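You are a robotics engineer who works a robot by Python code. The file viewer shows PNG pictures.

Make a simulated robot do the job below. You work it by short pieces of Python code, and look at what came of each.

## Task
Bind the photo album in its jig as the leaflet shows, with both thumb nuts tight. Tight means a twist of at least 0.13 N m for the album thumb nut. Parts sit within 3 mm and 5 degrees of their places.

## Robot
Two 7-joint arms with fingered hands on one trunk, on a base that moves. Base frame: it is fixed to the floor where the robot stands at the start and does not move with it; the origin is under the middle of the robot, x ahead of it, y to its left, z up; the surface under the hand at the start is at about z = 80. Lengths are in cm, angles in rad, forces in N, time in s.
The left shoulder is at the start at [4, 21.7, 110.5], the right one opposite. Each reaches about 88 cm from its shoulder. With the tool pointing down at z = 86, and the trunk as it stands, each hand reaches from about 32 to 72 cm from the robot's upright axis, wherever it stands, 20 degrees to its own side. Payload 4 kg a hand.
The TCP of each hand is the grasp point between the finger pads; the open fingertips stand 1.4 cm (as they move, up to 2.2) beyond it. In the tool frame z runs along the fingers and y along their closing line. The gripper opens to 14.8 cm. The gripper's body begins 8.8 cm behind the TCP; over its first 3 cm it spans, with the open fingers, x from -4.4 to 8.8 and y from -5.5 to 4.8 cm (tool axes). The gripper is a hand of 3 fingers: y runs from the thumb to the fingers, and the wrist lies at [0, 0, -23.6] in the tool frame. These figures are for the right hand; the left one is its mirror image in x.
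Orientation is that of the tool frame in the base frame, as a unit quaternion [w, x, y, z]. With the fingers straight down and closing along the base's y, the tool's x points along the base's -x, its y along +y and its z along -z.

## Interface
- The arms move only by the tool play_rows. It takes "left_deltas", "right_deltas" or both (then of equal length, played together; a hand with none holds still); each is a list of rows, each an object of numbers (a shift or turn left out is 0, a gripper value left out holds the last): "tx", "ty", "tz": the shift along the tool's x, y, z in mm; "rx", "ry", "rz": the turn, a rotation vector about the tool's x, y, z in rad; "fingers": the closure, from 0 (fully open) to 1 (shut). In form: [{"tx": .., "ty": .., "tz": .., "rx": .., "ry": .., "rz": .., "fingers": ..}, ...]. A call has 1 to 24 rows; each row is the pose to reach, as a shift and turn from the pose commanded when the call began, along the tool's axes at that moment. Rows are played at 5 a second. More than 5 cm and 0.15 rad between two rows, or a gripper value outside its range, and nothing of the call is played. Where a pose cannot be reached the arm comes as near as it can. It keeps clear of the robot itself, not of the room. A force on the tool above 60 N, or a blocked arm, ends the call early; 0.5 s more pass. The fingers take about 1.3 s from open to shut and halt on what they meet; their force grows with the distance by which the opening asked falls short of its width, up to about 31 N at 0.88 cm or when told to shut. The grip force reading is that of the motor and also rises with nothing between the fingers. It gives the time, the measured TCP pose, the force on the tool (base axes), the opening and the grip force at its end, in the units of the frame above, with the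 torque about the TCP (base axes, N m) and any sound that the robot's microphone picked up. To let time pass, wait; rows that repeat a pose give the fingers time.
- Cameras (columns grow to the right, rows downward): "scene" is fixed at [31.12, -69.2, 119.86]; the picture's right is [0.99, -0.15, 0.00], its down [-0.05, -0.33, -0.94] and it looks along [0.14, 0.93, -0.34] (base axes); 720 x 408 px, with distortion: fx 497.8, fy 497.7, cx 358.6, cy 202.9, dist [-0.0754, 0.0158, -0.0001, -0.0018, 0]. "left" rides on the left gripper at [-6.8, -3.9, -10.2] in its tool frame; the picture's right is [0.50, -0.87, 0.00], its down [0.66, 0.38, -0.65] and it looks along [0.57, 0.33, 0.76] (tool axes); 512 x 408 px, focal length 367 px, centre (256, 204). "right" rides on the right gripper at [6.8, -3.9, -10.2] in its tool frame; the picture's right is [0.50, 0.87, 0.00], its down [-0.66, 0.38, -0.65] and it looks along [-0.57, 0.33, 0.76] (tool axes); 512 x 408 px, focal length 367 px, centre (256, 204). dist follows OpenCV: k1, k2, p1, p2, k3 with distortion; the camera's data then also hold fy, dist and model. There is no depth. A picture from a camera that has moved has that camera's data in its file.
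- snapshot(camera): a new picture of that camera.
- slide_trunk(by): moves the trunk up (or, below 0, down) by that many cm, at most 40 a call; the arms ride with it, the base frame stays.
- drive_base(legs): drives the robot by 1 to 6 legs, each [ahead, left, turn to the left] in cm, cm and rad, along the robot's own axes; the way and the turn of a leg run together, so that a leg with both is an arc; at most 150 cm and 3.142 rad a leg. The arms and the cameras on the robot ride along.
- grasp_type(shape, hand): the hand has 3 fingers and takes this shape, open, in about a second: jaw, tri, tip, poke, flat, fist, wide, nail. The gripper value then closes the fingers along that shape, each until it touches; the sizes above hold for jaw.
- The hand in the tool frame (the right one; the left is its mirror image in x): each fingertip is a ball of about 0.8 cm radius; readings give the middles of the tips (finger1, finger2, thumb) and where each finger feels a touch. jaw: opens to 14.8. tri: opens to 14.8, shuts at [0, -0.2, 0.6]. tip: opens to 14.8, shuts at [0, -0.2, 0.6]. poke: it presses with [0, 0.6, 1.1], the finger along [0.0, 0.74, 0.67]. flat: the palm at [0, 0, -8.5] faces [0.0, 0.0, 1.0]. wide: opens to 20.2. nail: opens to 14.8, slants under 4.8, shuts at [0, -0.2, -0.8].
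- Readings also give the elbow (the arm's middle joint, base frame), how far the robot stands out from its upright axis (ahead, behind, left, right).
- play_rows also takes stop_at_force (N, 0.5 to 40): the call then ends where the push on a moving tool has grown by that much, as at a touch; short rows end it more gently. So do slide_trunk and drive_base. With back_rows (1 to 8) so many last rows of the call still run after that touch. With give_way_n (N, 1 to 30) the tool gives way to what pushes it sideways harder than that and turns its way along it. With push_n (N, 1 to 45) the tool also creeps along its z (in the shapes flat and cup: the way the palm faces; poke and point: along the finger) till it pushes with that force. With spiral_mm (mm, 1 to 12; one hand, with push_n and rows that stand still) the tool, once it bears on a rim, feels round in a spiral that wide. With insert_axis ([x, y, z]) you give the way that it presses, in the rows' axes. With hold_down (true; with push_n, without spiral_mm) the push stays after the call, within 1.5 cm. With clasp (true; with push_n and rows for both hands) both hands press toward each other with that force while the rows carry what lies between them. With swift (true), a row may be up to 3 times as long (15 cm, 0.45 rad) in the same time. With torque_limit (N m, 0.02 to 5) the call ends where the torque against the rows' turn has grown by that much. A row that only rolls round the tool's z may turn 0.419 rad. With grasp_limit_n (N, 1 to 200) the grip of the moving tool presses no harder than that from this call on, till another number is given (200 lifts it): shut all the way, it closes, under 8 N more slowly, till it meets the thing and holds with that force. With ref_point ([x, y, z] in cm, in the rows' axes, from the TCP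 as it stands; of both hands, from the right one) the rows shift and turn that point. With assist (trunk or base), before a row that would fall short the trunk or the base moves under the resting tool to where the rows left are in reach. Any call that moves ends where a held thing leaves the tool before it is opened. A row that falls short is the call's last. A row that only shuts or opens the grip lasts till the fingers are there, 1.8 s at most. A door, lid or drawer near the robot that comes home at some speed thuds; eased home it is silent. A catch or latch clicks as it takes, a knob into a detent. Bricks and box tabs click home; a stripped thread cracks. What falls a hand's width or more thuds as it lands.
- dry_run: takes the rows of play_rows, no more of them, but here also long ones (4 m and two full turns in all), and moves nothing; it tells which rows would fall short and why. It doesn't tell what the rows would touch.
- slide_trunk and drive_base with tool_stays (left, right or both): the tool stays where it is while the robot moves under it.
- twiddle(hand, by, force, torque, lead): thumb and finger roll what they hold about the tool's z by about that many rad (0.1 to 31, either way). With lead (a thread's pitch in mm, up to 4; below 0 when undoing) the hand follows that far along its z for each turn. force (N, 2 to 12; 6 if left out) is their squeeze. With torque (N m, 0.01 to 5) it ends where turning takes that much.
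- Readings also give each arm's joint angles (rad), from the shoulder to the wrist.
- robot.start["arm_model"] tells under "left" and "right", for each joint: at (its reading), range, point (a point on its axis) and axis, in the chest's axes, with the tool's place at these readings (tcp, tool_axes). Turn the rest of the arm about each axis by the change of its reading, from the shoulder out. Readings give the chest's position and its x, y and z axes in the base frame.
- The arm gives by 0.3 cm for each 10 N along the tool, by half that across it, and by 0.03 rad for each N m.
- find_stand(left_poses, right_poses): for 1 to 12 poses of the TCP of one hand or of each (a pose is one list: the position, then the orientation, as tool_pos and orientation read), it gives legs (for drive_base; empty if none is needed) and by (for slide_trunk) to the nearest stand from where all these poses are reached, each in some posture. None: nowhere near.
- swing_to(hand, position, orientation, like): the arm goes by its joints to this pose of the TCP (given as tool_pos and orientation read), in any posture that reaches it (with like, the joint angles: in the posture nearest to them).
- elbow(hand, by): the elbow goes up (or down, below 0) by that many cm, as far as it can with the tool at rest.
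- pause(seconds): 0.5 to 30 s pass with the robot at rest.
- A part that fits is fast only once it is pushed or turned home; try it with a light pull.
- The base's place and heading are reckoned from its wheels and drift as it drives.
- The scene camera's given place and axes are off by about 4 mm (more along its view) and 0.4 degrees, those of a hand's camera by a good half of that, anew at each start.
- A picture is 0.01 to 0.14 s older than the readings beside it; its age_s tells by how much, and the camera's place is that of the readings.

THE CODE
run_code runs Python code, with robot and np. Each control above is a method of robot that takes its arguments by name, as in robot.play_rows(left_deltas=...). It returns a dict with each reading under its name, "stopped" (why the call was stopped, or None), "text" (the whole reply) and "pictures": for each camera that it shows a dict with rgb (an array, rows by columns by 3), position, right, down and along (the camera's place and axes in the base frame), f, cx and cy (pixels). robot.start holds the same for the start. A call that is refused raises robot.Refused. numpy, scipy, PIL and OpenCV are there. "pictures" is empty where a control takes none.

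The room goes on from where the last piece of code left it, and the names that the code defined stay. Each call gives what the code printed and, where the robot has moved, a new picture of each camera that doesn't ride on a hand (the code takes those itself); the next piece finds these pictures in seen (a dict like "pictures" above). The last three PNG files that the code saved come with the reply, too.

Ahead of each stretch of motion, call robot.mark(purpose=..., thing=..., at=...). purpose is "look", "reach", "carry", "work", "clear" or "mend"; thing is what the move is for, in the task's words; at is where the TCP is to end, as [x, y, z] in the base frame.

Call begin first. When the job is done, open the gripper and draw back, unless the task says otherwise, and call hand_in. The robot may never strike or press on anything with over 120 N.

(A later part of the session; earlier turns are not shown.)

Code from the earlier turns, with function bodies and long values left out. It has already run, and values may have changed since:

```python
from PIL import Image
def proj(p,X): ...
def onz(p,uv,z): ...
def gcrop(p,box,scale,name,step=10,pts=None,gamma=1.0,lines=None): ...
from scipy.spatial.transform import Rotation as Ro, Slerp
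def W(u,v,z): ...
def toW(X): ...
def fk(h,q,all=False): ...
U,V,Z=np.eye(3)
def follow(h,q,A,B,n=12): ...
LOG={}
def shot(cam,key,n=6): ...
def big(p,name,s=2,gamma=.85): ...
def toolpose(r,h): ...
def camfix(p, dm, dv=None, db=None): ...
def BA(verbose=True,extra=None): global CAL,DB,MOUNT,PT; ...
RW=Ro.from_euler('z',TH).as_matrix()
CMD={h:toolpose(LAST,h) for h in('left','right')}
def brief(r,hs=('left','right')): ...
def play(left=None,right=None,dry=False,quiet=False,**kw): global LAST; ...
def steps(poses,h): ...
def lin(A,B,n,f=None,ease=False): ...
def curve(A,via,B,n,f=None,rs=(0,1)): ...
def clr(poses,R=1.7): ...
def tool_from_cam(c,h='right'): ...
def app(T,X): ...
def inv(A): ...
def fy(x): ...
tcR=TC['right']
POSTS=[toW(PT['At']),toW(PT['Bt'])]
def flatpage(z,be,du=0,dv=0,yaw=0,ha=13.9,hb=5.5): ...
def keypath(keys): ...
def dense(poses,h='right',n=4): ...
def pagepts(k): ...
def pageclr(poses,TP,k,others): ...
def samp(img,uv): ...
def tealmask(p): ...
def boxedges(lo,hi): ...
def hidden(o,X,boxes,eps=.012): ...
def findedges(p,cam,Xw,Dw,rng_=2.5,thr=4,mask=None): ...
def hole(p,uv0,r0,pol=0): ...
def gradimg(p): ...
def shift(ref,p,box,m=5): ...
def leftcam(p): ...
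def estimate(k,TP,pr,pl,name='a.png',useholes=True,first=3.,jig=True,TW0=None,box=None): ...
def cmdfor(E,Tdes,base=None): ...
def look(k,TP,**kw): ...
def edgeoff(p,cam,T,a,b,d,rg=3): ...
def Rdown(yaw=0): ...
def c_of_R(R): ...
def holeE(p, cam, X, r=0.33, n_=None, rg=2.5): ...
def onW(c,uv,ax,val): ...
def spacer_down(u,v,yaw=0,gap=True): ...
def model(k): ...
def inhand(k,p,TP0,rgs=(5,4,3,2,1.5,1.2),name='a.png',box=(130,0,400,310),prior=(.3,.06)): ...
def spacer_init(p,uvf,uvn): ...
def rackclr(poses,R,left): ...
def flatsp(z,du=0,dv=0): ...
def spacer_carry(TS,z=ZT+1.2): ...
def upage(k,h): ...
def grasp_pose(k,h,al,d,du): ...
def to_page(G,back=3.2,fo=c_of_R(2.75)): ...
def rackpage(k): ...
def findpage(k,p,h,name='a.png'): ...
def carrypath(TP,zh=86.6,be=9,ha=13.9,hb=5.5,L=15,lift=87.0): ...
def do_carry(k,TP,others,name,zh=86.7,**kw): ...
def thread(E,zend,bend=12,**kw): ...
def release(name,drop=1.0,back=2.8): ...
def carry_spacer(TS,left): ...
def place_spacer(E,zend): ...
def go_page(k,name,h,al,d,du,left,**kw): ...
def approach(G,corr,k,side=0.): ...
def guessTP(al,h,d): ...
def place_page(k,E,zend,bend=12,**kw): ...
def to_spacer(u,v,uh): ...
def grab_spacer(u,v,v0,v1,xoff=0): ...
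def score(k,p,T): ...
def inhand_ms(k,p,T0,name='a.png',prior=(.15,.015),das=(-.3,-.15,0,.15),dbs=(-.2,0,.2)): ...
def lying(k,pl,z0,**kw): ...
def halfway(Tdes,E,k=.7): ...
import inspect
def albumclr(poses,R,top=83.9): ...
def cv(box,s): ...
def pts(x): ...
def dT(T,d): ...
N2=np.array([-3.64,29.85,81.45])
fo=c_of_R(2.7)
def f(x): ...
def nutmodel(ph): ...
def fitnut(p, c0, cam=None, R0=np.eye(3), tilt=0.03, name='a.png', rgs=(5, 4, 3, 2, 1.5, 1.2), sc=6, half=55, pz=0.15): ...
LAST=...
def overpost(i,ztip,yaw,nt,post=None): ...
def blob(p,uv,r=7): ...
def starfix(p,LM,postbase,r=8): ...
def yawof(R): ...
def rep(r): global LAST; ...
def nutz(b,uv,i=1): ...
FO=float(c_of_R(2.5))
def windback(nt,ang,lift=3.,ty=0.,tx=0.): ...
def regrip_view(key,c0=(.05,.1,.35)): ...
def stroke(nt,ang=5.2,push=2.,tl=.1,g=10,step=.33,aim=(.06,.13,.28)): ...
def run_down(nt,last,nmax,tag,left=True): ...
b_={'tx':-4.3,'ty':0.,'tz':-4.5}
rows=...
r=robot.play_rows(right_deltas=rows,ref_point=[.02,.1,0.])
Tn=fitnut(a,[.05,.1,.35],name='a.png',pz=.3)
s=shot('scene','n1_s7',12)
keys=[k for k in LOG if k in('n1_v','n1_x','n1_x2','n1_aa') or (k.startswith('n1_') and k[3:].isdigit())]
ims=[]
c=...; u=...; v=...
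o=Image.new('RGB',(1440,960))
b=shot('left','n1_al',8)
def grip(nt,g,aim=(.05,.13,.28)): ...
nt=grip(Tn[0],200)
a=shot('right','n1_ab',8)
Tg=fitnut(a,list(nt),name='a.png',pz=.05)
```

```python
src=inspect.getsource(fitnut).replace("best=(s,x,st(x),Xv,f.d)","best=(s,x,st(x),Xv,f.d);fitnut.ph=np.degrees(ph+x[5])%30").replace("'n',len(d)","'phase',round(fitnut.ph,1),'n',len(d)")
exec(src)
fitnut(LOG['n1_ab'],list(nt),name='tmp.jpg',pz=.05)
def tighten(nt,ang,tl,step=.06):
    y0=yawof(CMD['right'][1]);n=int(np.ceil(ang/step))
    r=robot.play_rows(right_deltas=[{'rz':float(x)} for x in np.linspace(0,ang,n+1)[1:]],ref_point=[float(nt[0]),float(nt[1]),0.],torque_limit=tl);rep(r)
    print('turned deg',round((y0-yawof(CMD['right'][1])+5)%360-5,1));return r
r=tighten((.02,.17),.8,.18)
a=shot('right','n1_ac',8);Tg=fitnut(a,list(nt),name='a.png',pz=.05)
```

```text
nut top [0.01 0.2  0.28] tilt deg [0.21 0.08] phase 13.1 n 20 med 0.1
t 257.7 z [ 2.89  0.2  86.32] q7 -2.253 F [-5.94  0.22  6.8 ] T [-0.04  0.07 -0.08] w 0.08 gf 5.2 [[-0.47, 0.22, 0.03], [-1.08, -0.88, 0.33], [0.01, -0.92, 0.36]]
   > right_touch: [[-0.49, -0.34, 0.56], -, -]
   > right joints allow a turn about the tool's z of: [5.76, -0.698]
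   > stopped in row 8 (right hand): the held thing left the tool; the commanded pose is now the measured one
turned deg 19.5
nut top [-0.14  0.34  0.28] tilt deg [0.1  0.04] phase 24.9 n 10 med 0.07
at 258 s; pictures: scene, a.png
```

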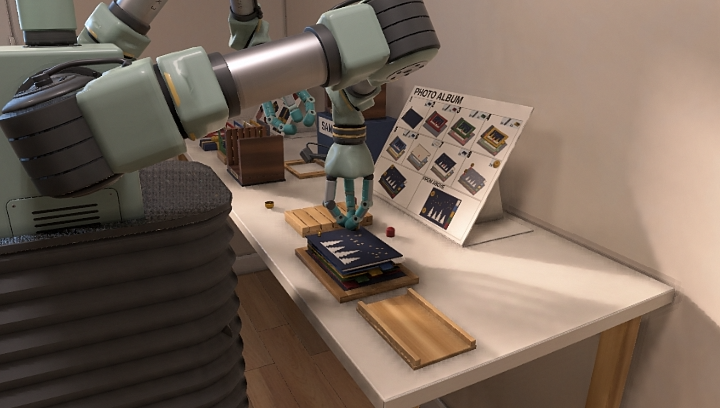

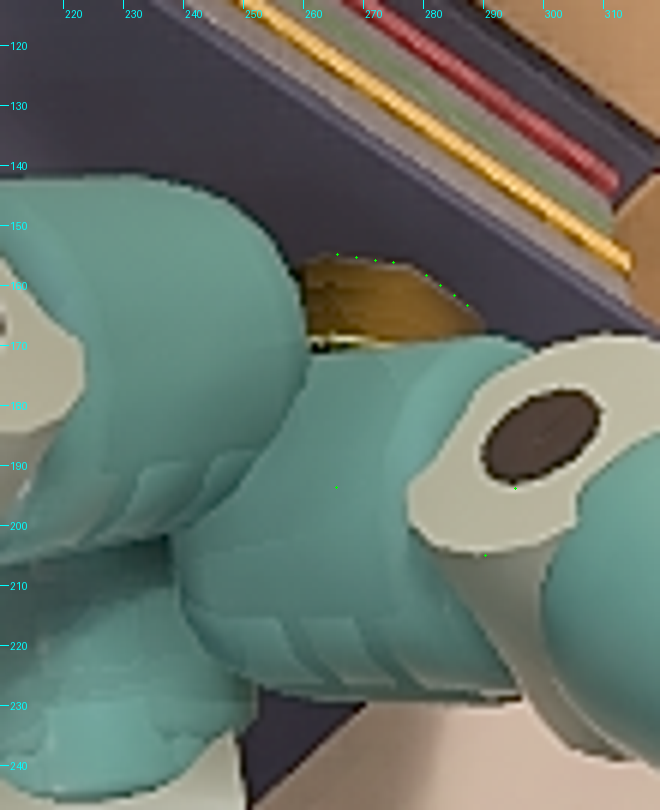

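```python
robot.mark(purpose='mend',thing='thumb nut',at=[float(x) for x in W(POSTS[1][0],POSTS[1][1],85.8)])
P0,R0=CMD['right'];R1=Rdown(116)
tgt=W(3.33,-.14,86.05)-R1@np.array([.05,.13,0])+RW@np.array([.1,.05,0])
path=[(P0+Z*.5,R0,None),(P0+Z*.9,R0,.9),(P0+Z*.9,R0,FO)]+lin((P0+Z*.9,R0),(tgt+Z*.8,R1),3,FO)+[(tgt+Z*.3,R1,FO),(tgt,R1,FO)]
r=play(right=path,grasp_limit_n=10);rep(r)
a=shot('right','n1_ad',12);Tn=fitnut(a,[.05,.1,.45],name='a.png',pz=.3);big(a,'b.png')
c=proj(tcR,Tn[0])[0];u,v=int(round(c[0])),int(round(c[1]))
gcrop(a,(u-12,v-12,u+12,v+12),20,'c.png',gamma=.55,step=50,lines=[proj(tcR,app(Tn,[[r_*np.cos(t),r_*np.sin(t),z] for t in np.linspace(0,6.29,25)])) for r_,z in((.14,.33),)])
print(yawof(CMD['right'][1]),yawof(toolpose(LOG['n1_aa']['last'],'right')[1]))
```

```text
t 260.2 stopped None
right W [ 3.41 -0.31 85.86] err [ 0.07 -0.12 -0.19] [-0.08 -0.09  0.53] F [ 0.31 -0.32  0.6 ] T [-0.02  0.02  0.02] w 3.57 gf 0.1
   q [1.862, 0.113, -2.002, 1.644, -1.686, 1.384, -2.592] elbow [ -4.24 -25.71 119.68] tips [[2.28, 1.28, 0.62], [-2.24, 1.33, 0.45], [-0.01, -2.55, 0.55]]
   > right joints allow a turn about the tool's z of: [6.109, -0.349]
t 260.2 z [ 3.41 -0.31 85.86] q7 -2.592 F [ 0.31 -0.32  0.6 ] T [-0.02  0.02  0.02] w 3.57 gf 0.1 [[2.28, 1.28, 0.62], [-2.24, 1.33, 0.45], [-0.01, -2.55, 0.55]]
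   > right joints allow a turn about the tool's z of: [6.109, -0.349]
nut top [0.19 0.02 0.31] tilt deg [-0.08  0.29] phase 13.6 n 48 med 0.11
116.52722855250389 117.35588481380276
at 260 s; pictures: scene, a.png, b.png, c.png
```

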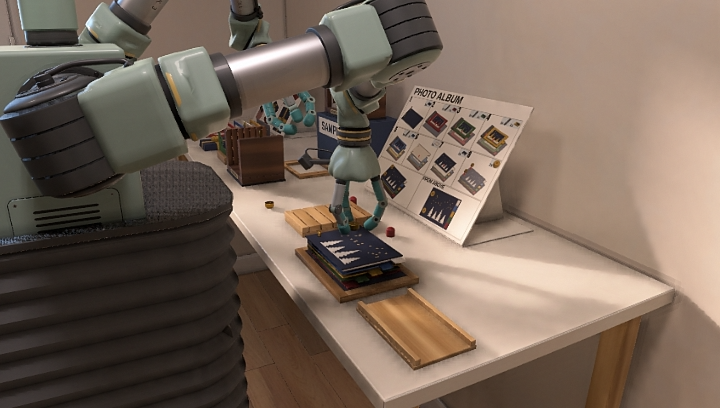

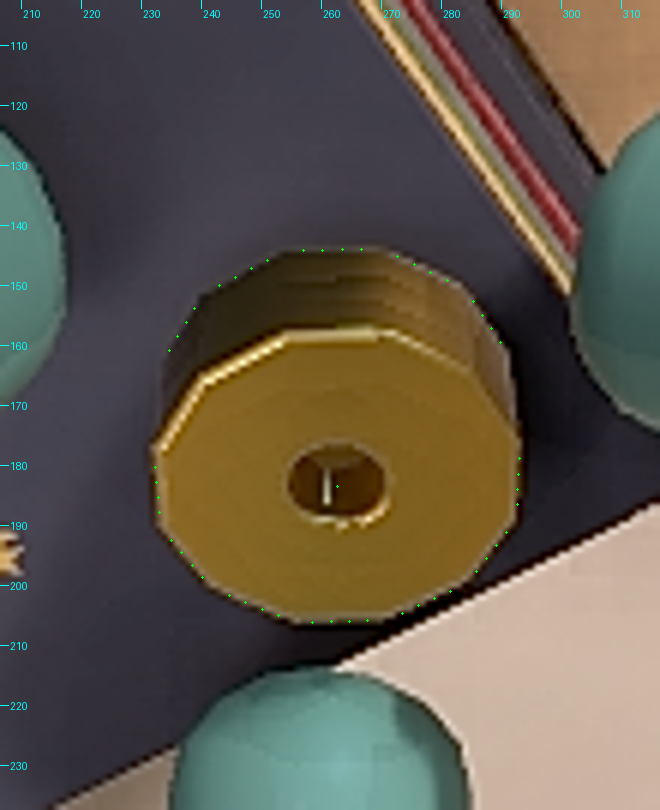

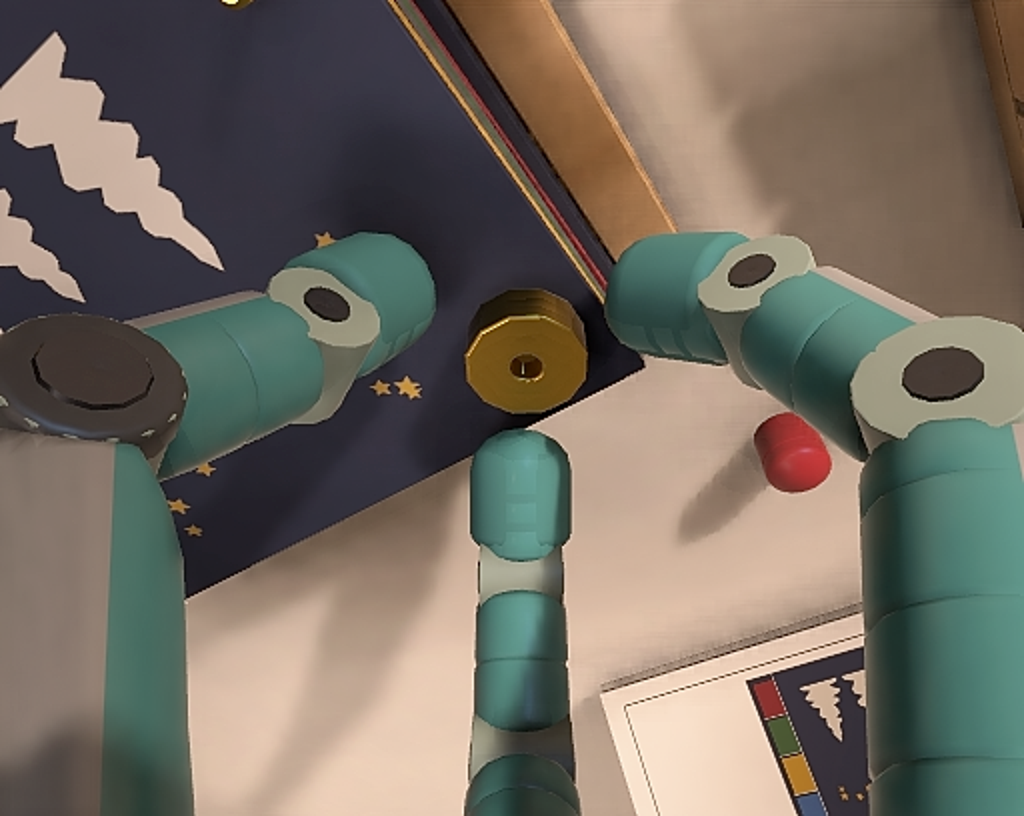

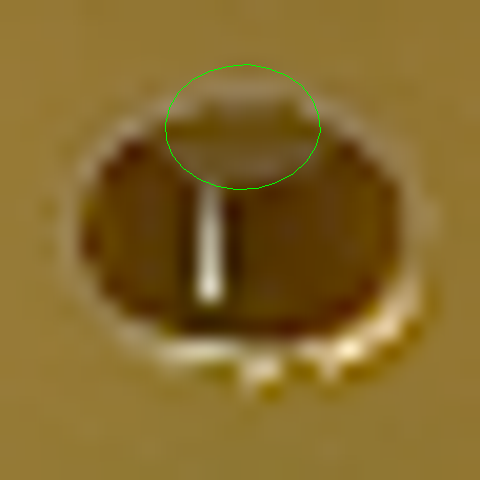

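```python
robot.mark(purpose='work',thing='thumb nut',at=[float(x) for x in W(POSTS[1][0],POSTS[1][1],85.6)])
d=(Tn[0]-np.array([.02,.1,.1]))*10;b_={'tx':float(d[0]),'ty':float(d[1]),'tz':float(d[2])};b2=dict(b_,tz=b_['tz']+.6)
r=robot.play_rows(right_deltas=[dict(b_,tz=b_['tz']-.8),dict(b_,tz=b_['tz']-.8,fingers=1.0),dict(b2,fingers=1.0),dict(b2,fingers=1.0),dict(b2,fingers=1.0)],grasp_limit_n=16);rep(r)
a=shot('right','n1_ae',8);Tg=fitnut(a,[.02,.15,.05],name='b.png',pz=.1)
r=tighten((.02,.13),.24,.18)
a=shot('right','n1_af',8);Tg=fitnut(a,[.02,.15,.05],name='a.png',pz=.1)
```

```text
t 261.8 z [ 3.27 -0.21 85.53] q7 -2.581 F [-0.   -0.32  2.9 ] T [ 0.04 -0.03  0.04] w 1.63 gf 16.3 [[1.39, 0.66, 0.57], [-1.48, 0.9, 0.59], [-0.03, -1.45, 0.43]]
   > right_mean force: [0.18, 0.04, 4.27]
   > right_touch: [[0.89, 0.84, 0.97], [-1.08, 0.66, 0.73], [-0.02, -0.95, 0.56]]
   > right joints allow a turn about the tool's z of: [6.109, -0.349]
nut top [-0.05  0.1   0.11] tilt deg [0.27 0.25] phase 14.0 n 23 med 0.13
t 263.7 z [ 3.26 -0.2  85.55] q7 -2.349 F [ 0.19 -0.06  1.7 ] T [ 0.05 -0.03  0.15] w 1.62 gf 16.0 [[1.39, 0.66, 0.57], [-1.32, 1.08, 0.53], [-0.03, -1.45, 0.43]]
   > right_touch: [[1.03, 0.51, 0.72], [-0.99, 0.75, 0.61], [0.12, -0.85, 0.49]]
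   > right joints allow a turn about the tool's z of: [5.934, -0.524]
   > stopped in row 4 (right hand): the torque grew by the amount asked; the commanded pose is now the measured one
turned deg 13.0
nut top [0.03 0.12 0.12] tilt deg [0.29 0.2 ] phase 0.1 n 22 med 0.18
at 264 s; pictures: scene, b.png, a.png
```

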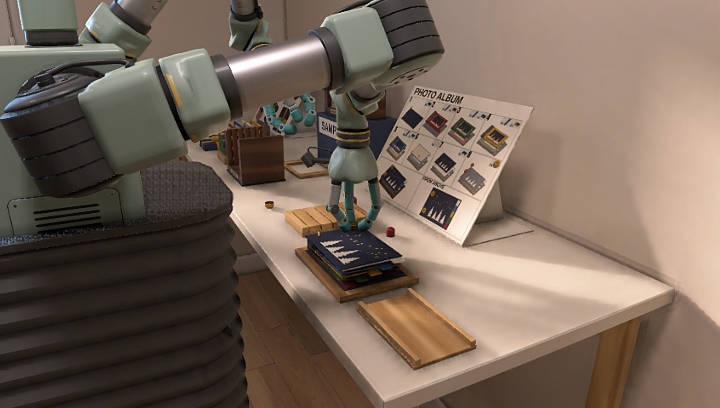

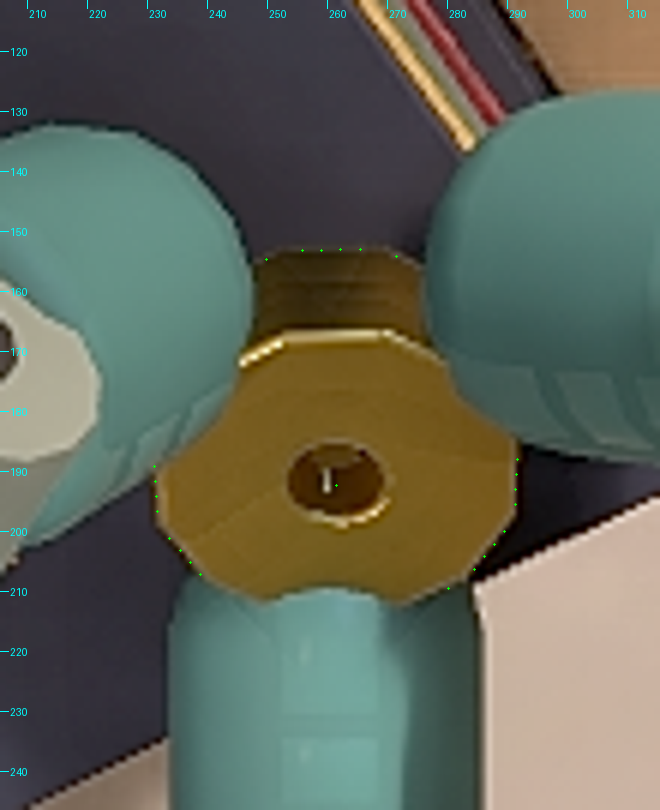

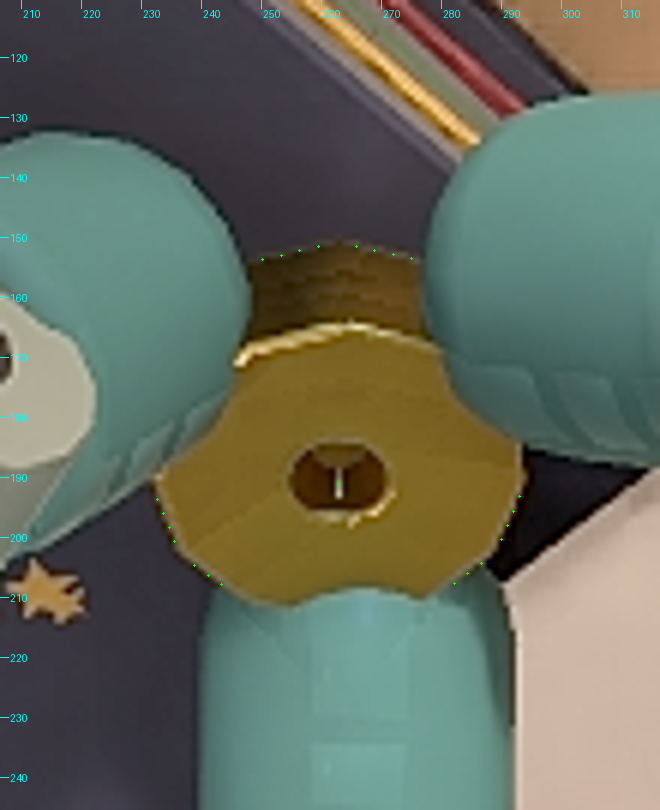

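```python
y0=yawof(CMD['right'][1])
r=robot.play_rows(right_deltas=[{'tz':-.5,'rz':.02},{'tz':-.6,'rz':.045},{'tz':-.6,'rz':.07},{'tz':-.6,'rz':.095},{'tz':-.6,'rz':.11},{'tz':-.6,'rz':.11},{'tz':-.6,'rz':.11}],ref_point=[.02,.12,0.],torque_limit=.08);rep(r)
print('turned',y0-yawof(CMD['right'][1]),yawof(CMD['right'][1]))
a=shot('right','n1_ag',8);Tg=fitnut(a,[.02,.15,.12],name='a.png',pz=.1);print('nut angle',yawof(CMD['right'][1])-fitnut.ph)
print([k for k in a['read']])
```

```text
t 265.6 z [ 3.26 -0.25 85.69] q7 -2.243 F [ 0.9  -2.95 -1.6 ] T [-0.02 -0.05  0.08] w 1.55 gf 16.6 [[1.36, 0.86, 0.6], [-1.34, 0.46, 0.53], [-0.03, -1.28, 0.49]]
   > right_mean force: [-0.07, -2.46, -1.52]
   > right_touch: [[1.07, 0.71, 0.65], [-0.96, 0.3, 0.51], [0.08, -0.83, 0.5]]
   > right joints allow a turn about the tool's z of: [5.76, -0.698]
turned 6.4697914178110665 97.03444395606091
nut top [0.15 0.22 0.16] tilt deg [0.2  0.05] phase 23.7 n 22 med 0.11
nut angle 73.29620266229989
['stopped', 'text', 'taken']
at 266 s; pictures: scene, a.png
```

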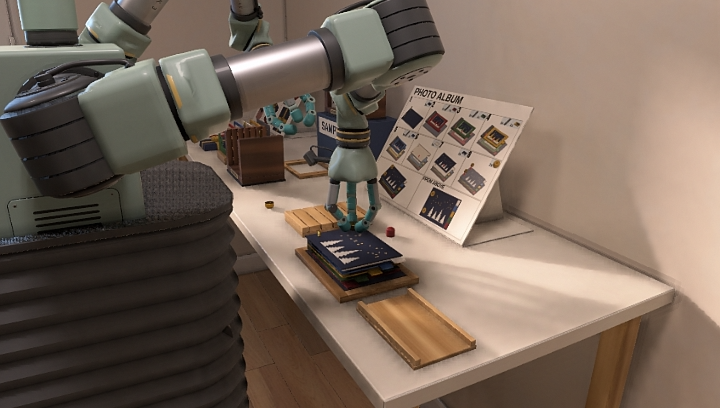

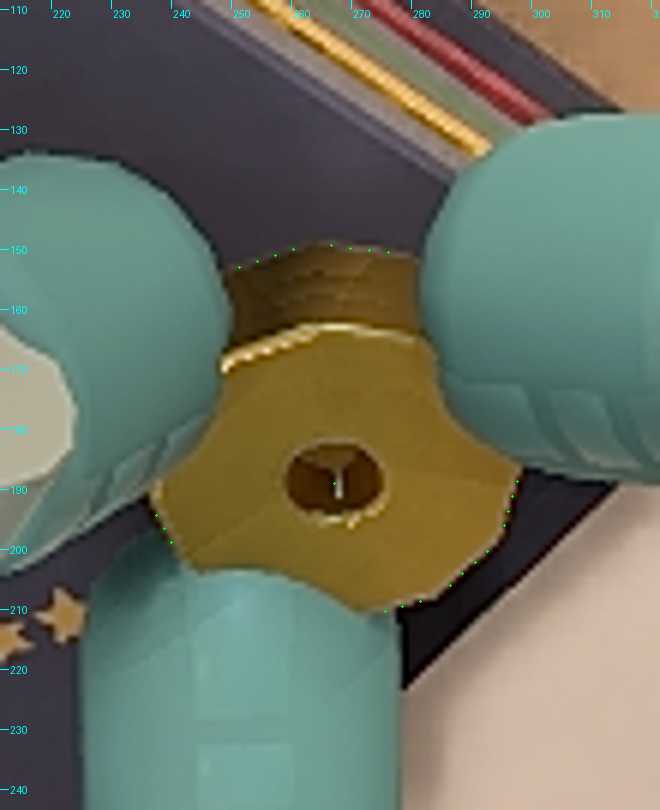

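```python
c0,_=leftcam(LOG['rell_k']);print('table edge',toW(onz(c0,(334.5,114.5),80.05)),toW(onz(c0,(399,5.5),80.05)))
big(LOG['n1_z'],'tmp.jpg')
PL,RL=CMD['left'];gl=(PL+RW@np.array([-8.,14.,4.5]),RL)
print(follow('left',np.array(LAST['left_joint angles']),CMD['left'],gl))
P0,R0=CMD['right'];R1=Rdown(95)
pr=[(P0+Z*.1,R0,FO),(P0+Z*.5,R0,FO)]+lin((P0+Z*.5,R0),(P0+Z*4.5,R1),6,fo,ease=True)
pl_=lin(CMD['left'],gl,8,ease=True)
r=play(left=pl_,right=pr,dry=True)
q=np.array(LAST['right_joint angles'])
for s in(18,22,26):
    A_=(W(N2[0],N2[1]-s,81.6),R1);B_=(W(POSTS[0][0],POSTS[0][1]-s,86),R1)
    q1,e1=follow('right',q,CMD['right'],A_);q2,e2=follow('right',q1,A_,B_);print(s,q1,round(e1,2),q2,round(e2,2),toW(fk('right',q1,True)[2][3])+[0,s,0])
print(robot.find_stand(right_poses=[[float(x) for x in np.r_[P,Ro.from_matrix(R1).as_quat()[[3,0,1,2]]]] for P in(W(N2[0],N2[1],81.6),W(POSTS[0][0],POSTS[0][1],86),W(POSTS[1][0],POSTS[1][1],86))])['text'])
```

```text
table edge [-12.1   -7.79  80.05] [-12.13 -25.78  80.05]
(array([2.71, 0.07, 2.24, 2.15, 0.33, 1.79, 2.4 ]), np.float64(0.00015871609739740383))
every row is in reach
left fingertips at the last pose, as now bent (base frame): [[24.1, 37.3, 107.7], [21.4, 36.9, 106.5], [22.3, 35.1, 108.8]]
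right fingertips at the last pose, as now bent (base frame): [[43.9, 18.5, 89.6], [44.7, 15.7, 89.7], [42.5, 16.3, 89.7]]
18 [ 1.75 -0.2  -1.96  1.52 -1.75  1.38 -1.98] 0.0 [ 1.98  0.6  -2.14  2.16 -1.83  1.32 -2.17] 0.0 [ -4.72   3.93 115.59]
22 [ 1.76 -0.1  -1.97  1.66 -1.78  1.35 -1.94] 0.0 [ 2.01  0.71 -2.2   2.17 -1.84  1.32 -2.26] 0.0 [ -3.97   4.17 116.21]
26 [ 1.77  0.01 -1.99  1.77 -1.81  1.33 -1.91] 0.0 [ 2.05  0.81 -2.26  2.17 -1.84  1.33 -2.38] 0.0 [ -3.61   4.39 116.72]
legs: [[7.5, 15.0, 0.0]]
by: 0.0
at 266 s; pictures: scene
```

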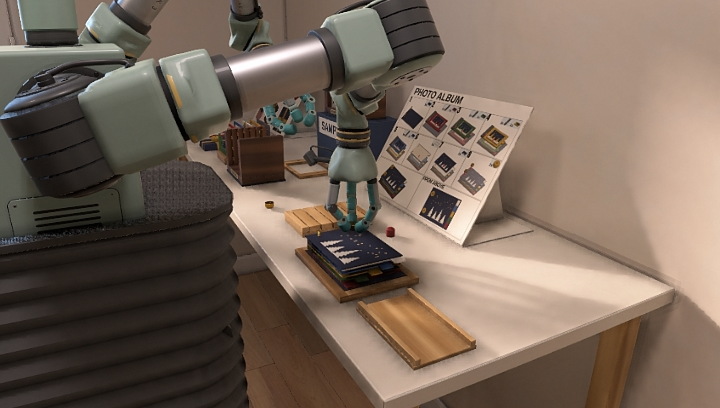

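```python
R1=Rdown(104)
pr=[(P0+Z*.1,R0,FO),(P0+Z*.5,R0,FO)]+lin((P0+Z*.5,R0),(P0+Z*4.5,R1),6,fo,ease=True)
pl_=lin(CMD['left'],gl,8,ease=True)
robot.mark(purpose='clear',thing='thumb nut',at=[float(x) for x in pr[-1][0]])
r=play(left=pl_,right=pr,grasp_limit_n=10)
a=shot('right','n1_ah',12);big(a,'a.png');b=shot('left','l_back',8);big(b,'b.png');s=shot('scene','s_b4',12)
B4=dict(LAST)
```

```text
t 268.5 stopped None
left W [-10.44  25.59 108.05] err [-0.13  0.11  0.24] [ 0.17  0.02 -0.2 ] F [-0.57  0.51  0.3 ] T [-0.01  0.   -0.01] w 1.85 gf 0.0
   q [2.641, -0.005, 2.136, 2.166, 0.279, 1.939, 2.236] elbow [-20.39  21.77 141.8 ] tips [[-1.53, 0.9, 0.63], [1.38, 0.89, 0.65], [0.0, -1.82, 0.59]]
right W [ 3.39 -0.21 90.26] err [0.13 0.04 0.07] [-0.16  0.01 -0.34] F [ 0.51 -0.07 -1.  ] T [ 0.    0.03 -0.03] w 3.94 gf 0.1
   q [1.934, 0.124, -1.955, 1.641, -1.641, 1.459, -2.419] elbow [ -5.14 -25.63 122.54] tips [[2.38, 1.43, 0.61], [-2.37, 1.3, 0.61], [-0.02, -2.81, 0.58]]
   > left joints allow a turn about the tool's z of: [5.76, -1.745]
   > right joints allow a turn about the tool's z of: [5.934, -0.524]
at 268 s; pictures: scene, a.png, b.png
```

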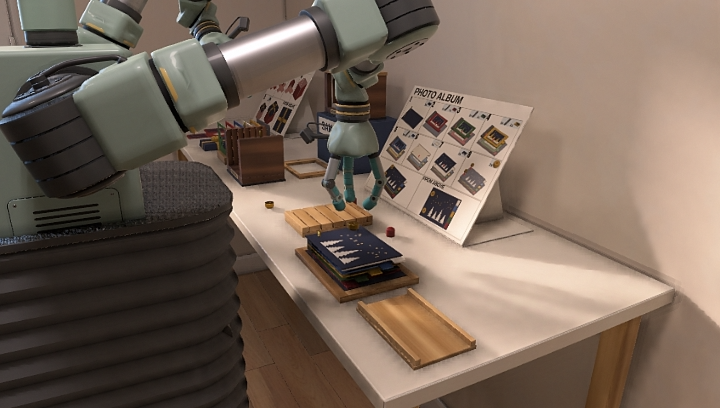

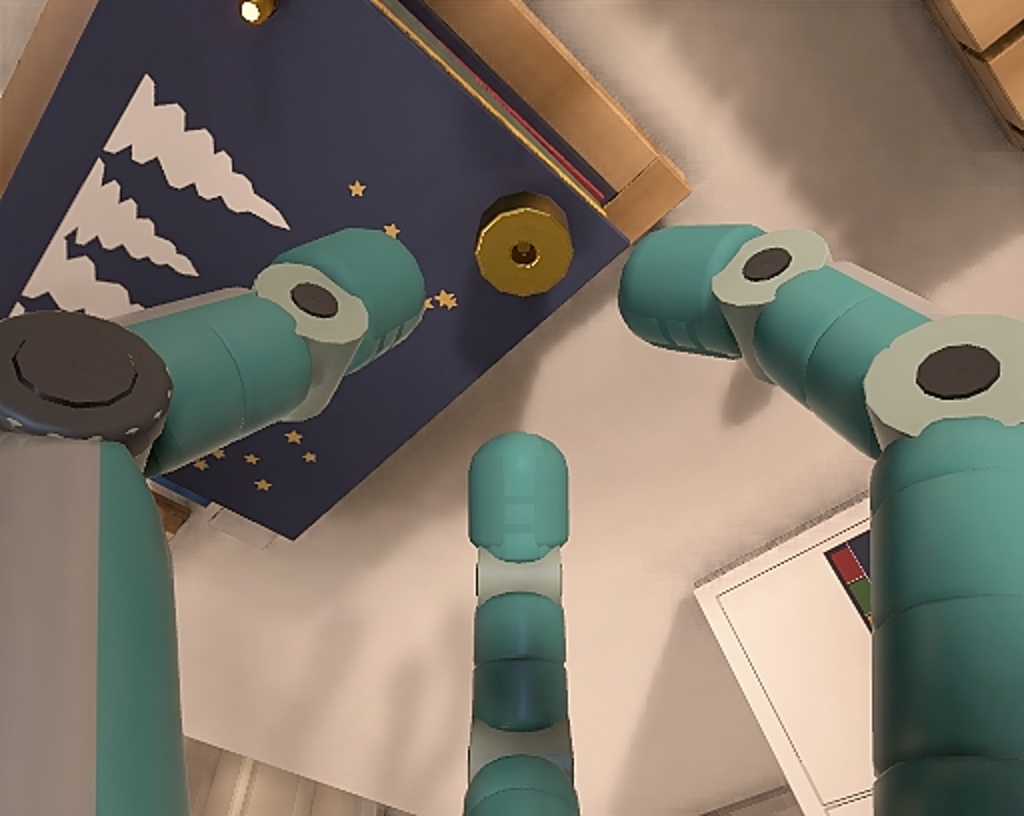

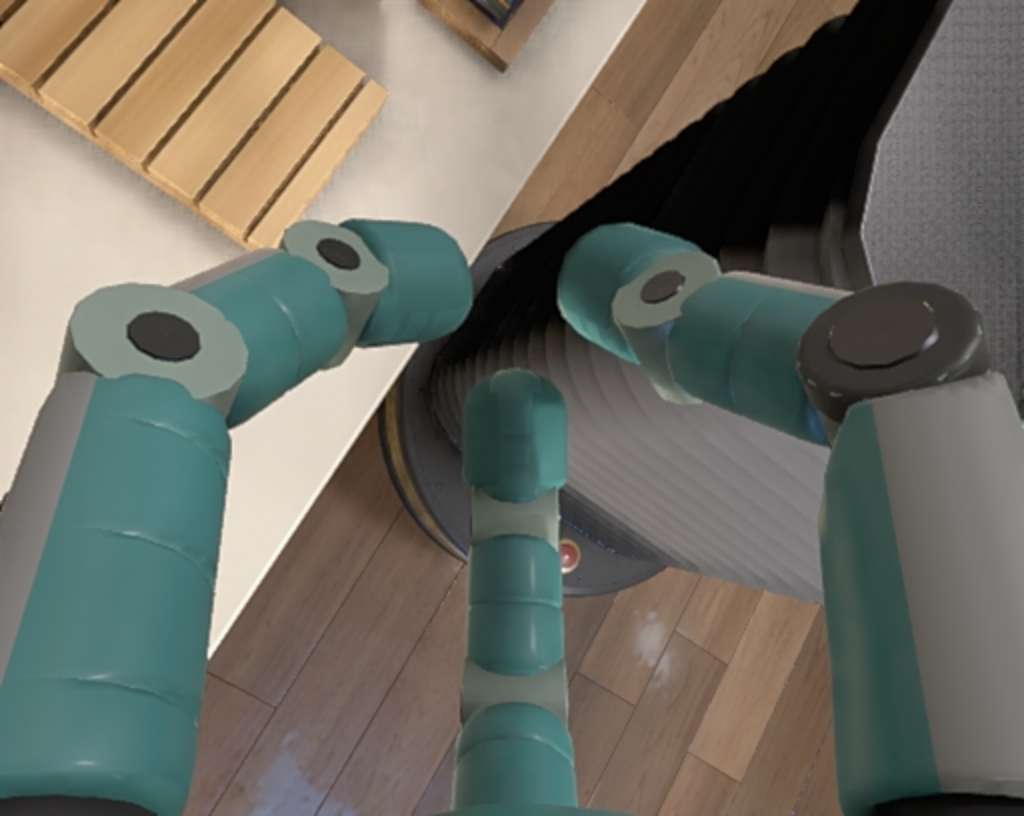

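```python
robot.mark(purpose='reach',thing='second thumb nut',at=[float(x) for x in W(N2[0],N2[1],81.65)])
r=robot.drive_base(legs=[[0.,20.,0.]]);LAST=r;print(r['text'])
for h in('left','right'):
    Pm,Rm=toolpose(r,h);P_,R_=toolpose(B4,h);dR=Rm@R_.T;CMD[h]=(Pm+dR@(CMD[h][0]-P_),dR@CMD[h][1])
if not r['stopped']:
    P0,R0=CMD['right'];w0=toW(P0);hov=(W(N2[0],N2[1],85.6)+RW@np.array([.1,.1,-.1]),Rdown(104))
    path=curve((P0,R0),[W(w0[0]-3,w0[1]+4.5,w0[2]),W(N2[0],N2[1],88.5)],hov,8,None)
    r=play(right=path,dry=True)
    if 'every row' in r['text']:
        r=play(right=path)
        a=shot('right','n2_h',8);big(a,'b.png');cr=camfix(a,MOUNT['right']);Tc=tool_from_cam(cr)
        c0=app(inv(Tc),W(N2[0],N2[1],81.35));print(c0,proj(tcR,c0))
        b=shot('left','n2_hl',8);big(b,'c.png')
```

```text
time_s: 270.6
left_tool_pos: [15.96, 56.4, 108.02]
left_orientation: [0.214, 0.002, 0.912, -0.348]
left_ft_force: [-0.7, 1.2, 0.9]
left_torque: [-0.02, 0.04, 0.04]
left_width: 1.85
left_finger_force: 0.0
left_shape: jaw
left_fingertips: [[-1.53, 0.9, 0.63], [1.38, 0.89, 0.65], [0.0, -1.82, 0.59]]
left_joint angles: [2.641, -0.005, 2.136, 2.166, 0.278, 1.941, 2.236]
left_elbow: [7.84, 49.29, 141.72]
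right_tool_pos: [37.34, 36.3, 90.28]
right_orientation: [0.002, 0.484, 0.875, -0.001]
right_ft_force: [-0.3, -0.5, 0.0]
right_torque: [0.0, 0.04, 0.0]
right_width: 3.94
right_finger_force: 0.2
right_shape: jaw
right_fingertips: [[2.38, 1.43, 0.61], [-2.38, 1.37, 0.57], [-0.02, -2.81, 0.58]]
right_joint angles: [1.934, 0.122, -1.955, 1.639, -1.639, 1.459, -2.419]
right_elbow: [37.62, 9.32, 122.33]
trunk travel left (down, up): [-27.4, 23.1]
robot x, y, heading: [-6.58, 19.58, 0.311]
stands out: [52.8, 27.6, 50.8, 29.5]
chest position: [-6.01, 19.72, 110.45]
chest axes: [[0.9497, 0.3131, -0.0041], [-0.3131, 0.9497, -0.0024], [0.0032, 0.0036, 1.0]]
every row is in reach
right fingertips at the last pose, as now bent (base frame): [[27.6, 45.9, 84.9], [30.1, 41.9, 84.9], [25.3, 41.7, 84.9]]
t 272.7 stopped None
right W [-3.45 29.9  85.56] err [ 0.09 -0.05  0.06] [-0.17 -0.16 -0.6 ] F [0.73 0.6  0.3 ] T [-0.01 -0.02  0.01] w 3.94 gf 0.1
   q [1.848, -0.126, -1.925, 1.637, -1.702, 1.395, -2.119] elbow [ -4.95   3.59 119.16] tips [[2.38, 1.43, 0.61], [-2.38, 1.37, 0.57], [-0.02, -2.81, 0.58]]
   > right joints allow a turn about the tool's z of: [5.76, -0.873]
[ 0.09 -0.26  4.33] [[254.47 126.26]]
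at 273 s; pictures: scene, b.png, c.png
```

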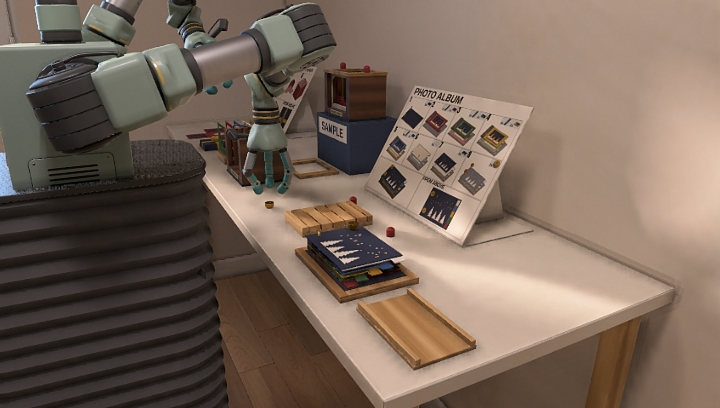

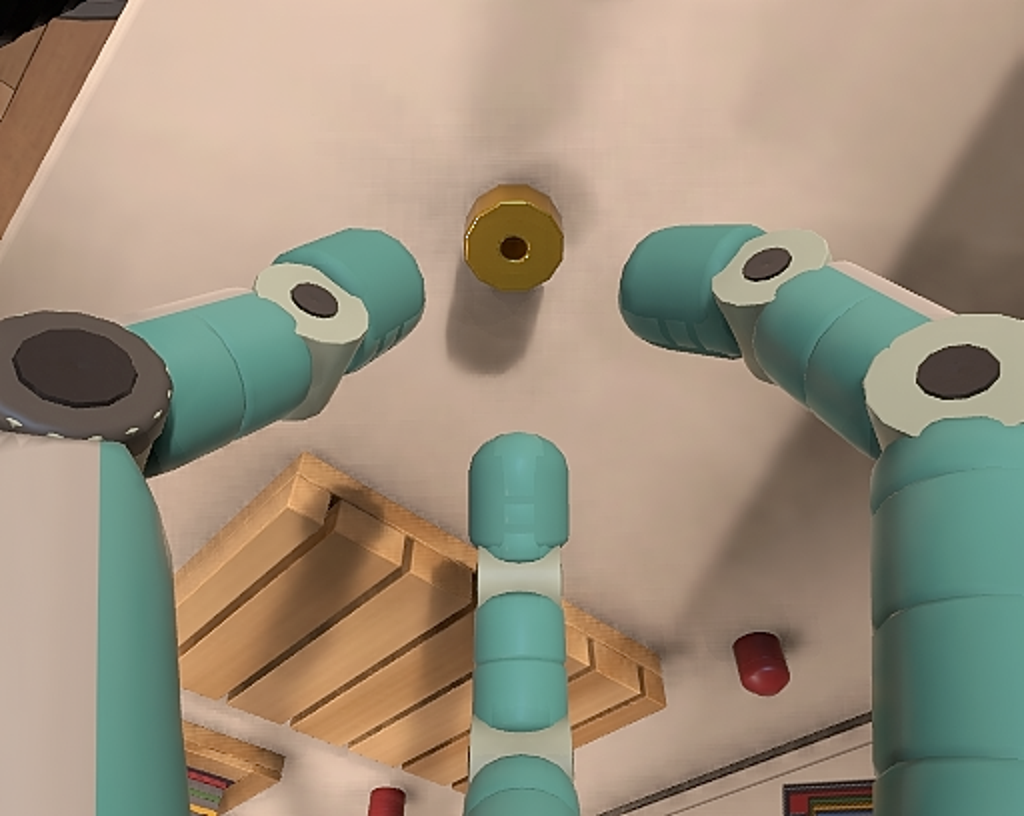

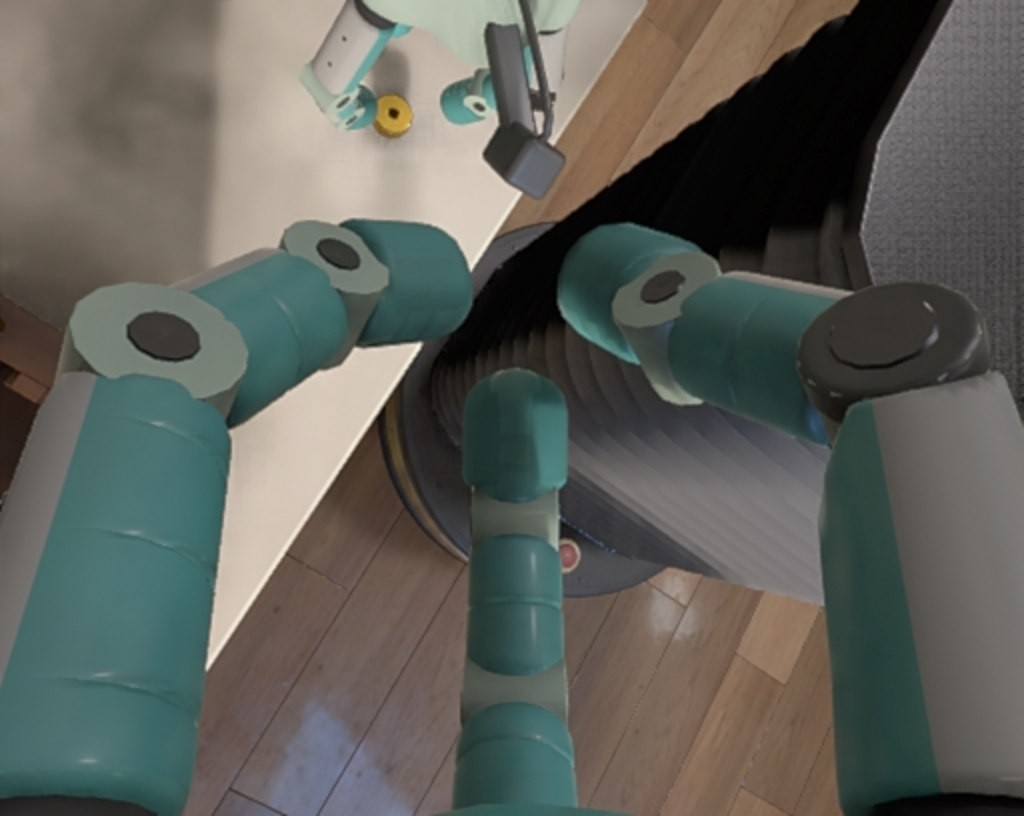

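```python
a=LOG['n2_h'];X=onz(cr,(257,123.3),81.33);Tn=fitnut(a,app(inv(Tc),X),name='b.png',pz=.08);print(toW(app(Tc,Tn[0])),Tc[0][2])
P0,R0=CMD['right'];rel=Tc[1]@(Tn[0]-np.array([.03,.12,.24]));print(rel@RW);goal=P0+rel
pp=[P0+(goal-P0)*np.array([min(1,s*2),min(1,s*2),s]) for s in(.11,.22,.33,.44,.55,.66,.76,.85,.91,.96,1.)]
r=play(right=[(p,R0,None) for p in pp],stop_at_force=2)
a=shot('right','n2_d',8);Tn=fitnut(a,[.03,.12,.28],name='c.png')
if np.hypot(*Tn[0][:2])<.35 and Tn[0][2]<.4:
    r=robot.play_rows(right_deltas=[{'fingers':1.0}]*2,grasp_limit_n=10);LAST=r;brief(r,['right'])
    a=shot('right','n2_g',8);Tn=fitnut(a,[.05,.2,Tn[0][2]],pz=.03)
```

```text
nut top [ 0.24 -0.25  4.29] tilt deg [0.07 0.31] phase 14.4 n 48 med 0.17
[-3.67 30.   81.38] 85.67513175628393
[-0.42  0.12 -4.05]
t 275.3 stopped None
right W [-3.84 30.   81.5 ] err [ 0.12 -0.07  0.05] [-0.17 -0.16 -0.6 ] F [-0.19  0.06  1.9 ] T [-0.03 -0.02  0.  ] w 3.94 gf 0.0
   q [1.777, -0.147, -1.974, 1.634, -1.758, 1.339, -2.063] elbow [ -4.25   4.12 116.54] tips [[2.38, 1.43, 0.61], [-2.38, 1.37, 0.57], [-0.02, -2.81, 0.58]]
   > right_touch: [[2.45, 1.08, 1.5], [-2.3, 1.43, 1.52], -]
   > right joints allow a turn about the tool's z of: [5.585, -0.873]
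nut top [0.03 0.08 0.23] tilt deg [0.14 0.42] phase 14.5 n 48 med 0.16
t 277.0 stopped None
right W [-3.87 30.04 81.45] err [ 0.09 -0.03  0.  ] [-0.17 -0.16 -0.6 ] F [-0.6  -0.53  1.3 ] T [-0.02  0.01  0.02] w 1.75 gf 10.1
   q [1.777, -0.148, -1.974, 1.634, -1.758, 1.337, -2.063] elbow [ -4.01   4.73 116.66] tips [[1.46, 0.78, 0.59], [-1.3, 0.67, 0.51], [-0.03, -1.5, 0.48]]
   > left_mean force: [0.04, 0.08, 0.01]
   > right_mean force: [0.2, -0.2, 1.86]
   > right_touch: [[1.11, 0.48, 0.66], [-0.82, 0.6, 0.52], [0.11, -0.99, 0.52]]
   > right joints allow a turn about the tool's z of: [5.585, -0.873]
nut top [0.11 0.11 0.22] tilt deg [-0.25 -0.48] phase 13.0 n 29 med 0.17
at 277 s; pictures: scene, b.png, c.png, a.png
```

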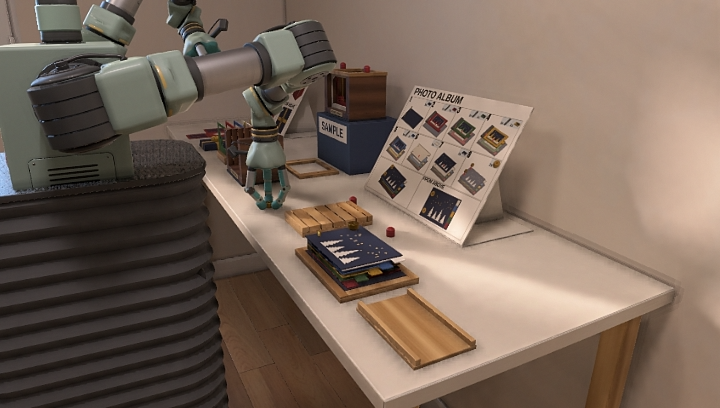

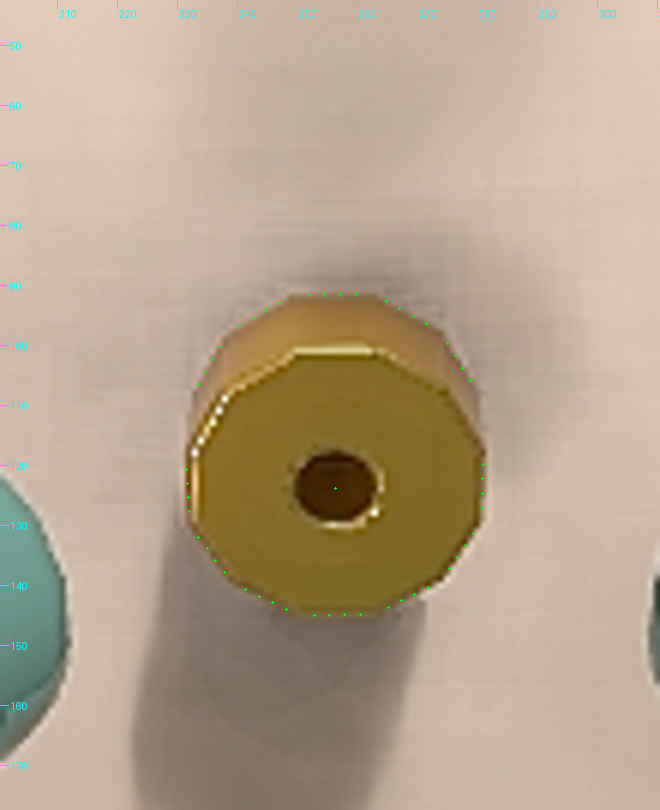

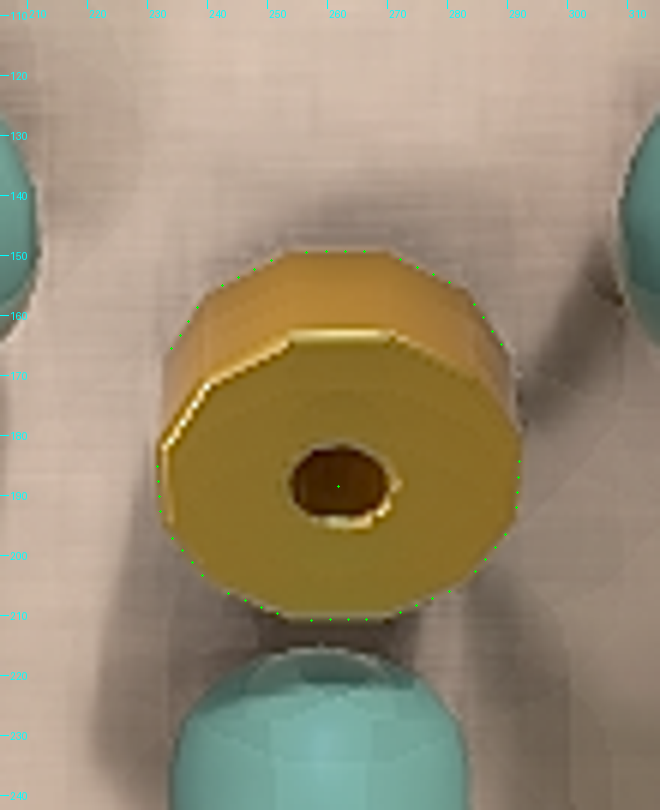

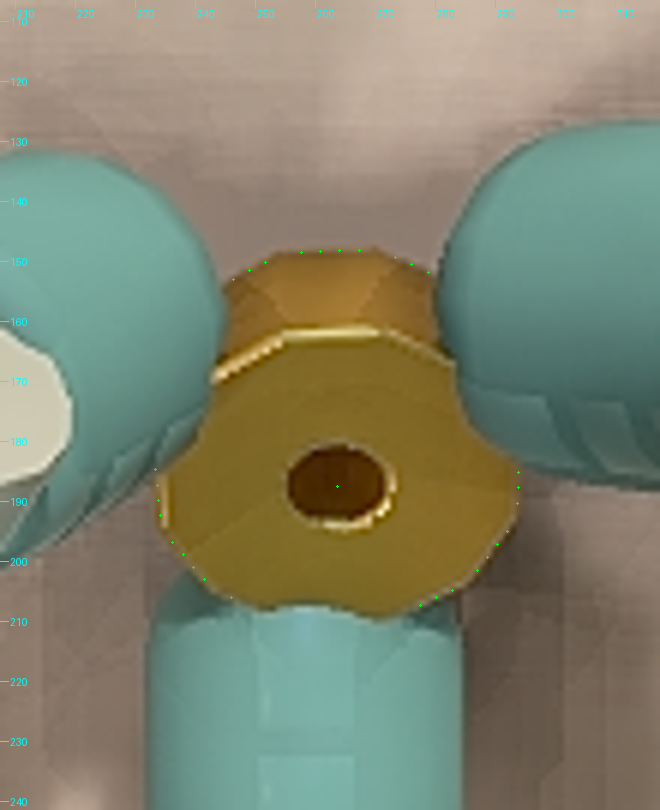

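```python
NT=Tn[0].copy()
P0,R0=CMD['right'];w0=toW(P0);YA=122
Pe,Re=overpost(0,3.6,YA,NT);Pe=Pe+RW@np.array([-.05,.2,-.05]);we=toW(Pe)
up=[(P0+Z*.6,R0,None),(P0+Z*1.6,R0,None)]
path=up+curve(up[-1],[W(w0[0],w0[1],90.5),W(we[0],we[1]+5,91),W(we[0],we[1],we[2]+.4)],(Pe,Re),14,None,(0.05,.92))
dd=dense(path);c=clr(dd[8:],1.7).min(0);ac=albumclr(dd,1.7,84.1).min();print(steps(path,'right'),c,ac,[toW(p[0]).round(1).tolist() for p in path[:7]])
r=play(right=path,dry=True)
if 'every row' in r['text'] and c.min()>.8 and ac>1:
    robot.mark(purpose='carry',thing='second thumb nut',at=[float(x) for x in W(POSTS[0][0],POSTS[0][1],86.1)])
    r=play(right=path)
    a=shot('right','n2_p',12);big(a,'b.png');Tn=fitnut(a,NT,name='a.png',pz=.02)
    cr=camfix(a,MOUNT['right']);Tc=tool_from_cam(cr);print(toW(Tc[0]),toW(app(Tc,Tn[0])))
    gcrop(a,(240,115,285,160),20,'c.png',gamma=.6,lines=[proj(cr,[W(POSTS[0][0]+.25*np.cos(t),POSTS[0][1]+.25*np.sin(t),84.07) for t in np.linspace(0,6.29,25)])])
```

```text
(np.float64(3.540361812264441), 0.025793043132921356) [ 2.33  5.78 19.29  1.65] 3.3012612058141912 [[-4.0, 30.1, 82.0], [-4.0, 30.1, 83.0], [-4.0, 29.4, 85.0], [-3.9, 27.5, 86.5], [-3.9, 24.8, 87.7], [-3.9, 21.6, 88.6], [-3.8, 18.1, 89.2]]
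every row is in reach
right fingertips at the last pose, as now bent (base frame): [[36.3, 16.2, 88.1], [38.4, 14.3, 88.2], [36.0, 13.4, 88.2]]
t 281.3 stopped None
right W [-3.79 -0.35 88.81] err [-0.07 -0.24  0.05] [-0.07 -0.09 -0.11] F [ 1.61  0.4  -0.7 ] T [-0.03  0.02  0.01] w 1.75 gf 10.2
   q [2.061, 0.681, -2.142, 2.192, -1.782, 1.374, -2.73] elbow [-12.33 -24.7  123.23] tips [[1.46, 0.78, 0.59], [-1.37, 0.83, 0.49], [-0.03, -1.5, 0.48]]
   > right_touch: [[1.0, 0.51, 0.46], [-0.74, 0.71, 0.43], [0.07, -0.97, 0.48]]
   > right joints allow a turn about the tool's z of: [6.283, -0.175]
nut top [0.13 0.11 0.21] tilt deg [-0.73 -0.78] phase 15.7 n 33 med 0.53
[-3.74 -0.26 88.85] [-3.72 -0.09 88.63]
at 281 s; pictures: scene, b.png, a.png, c.png
```

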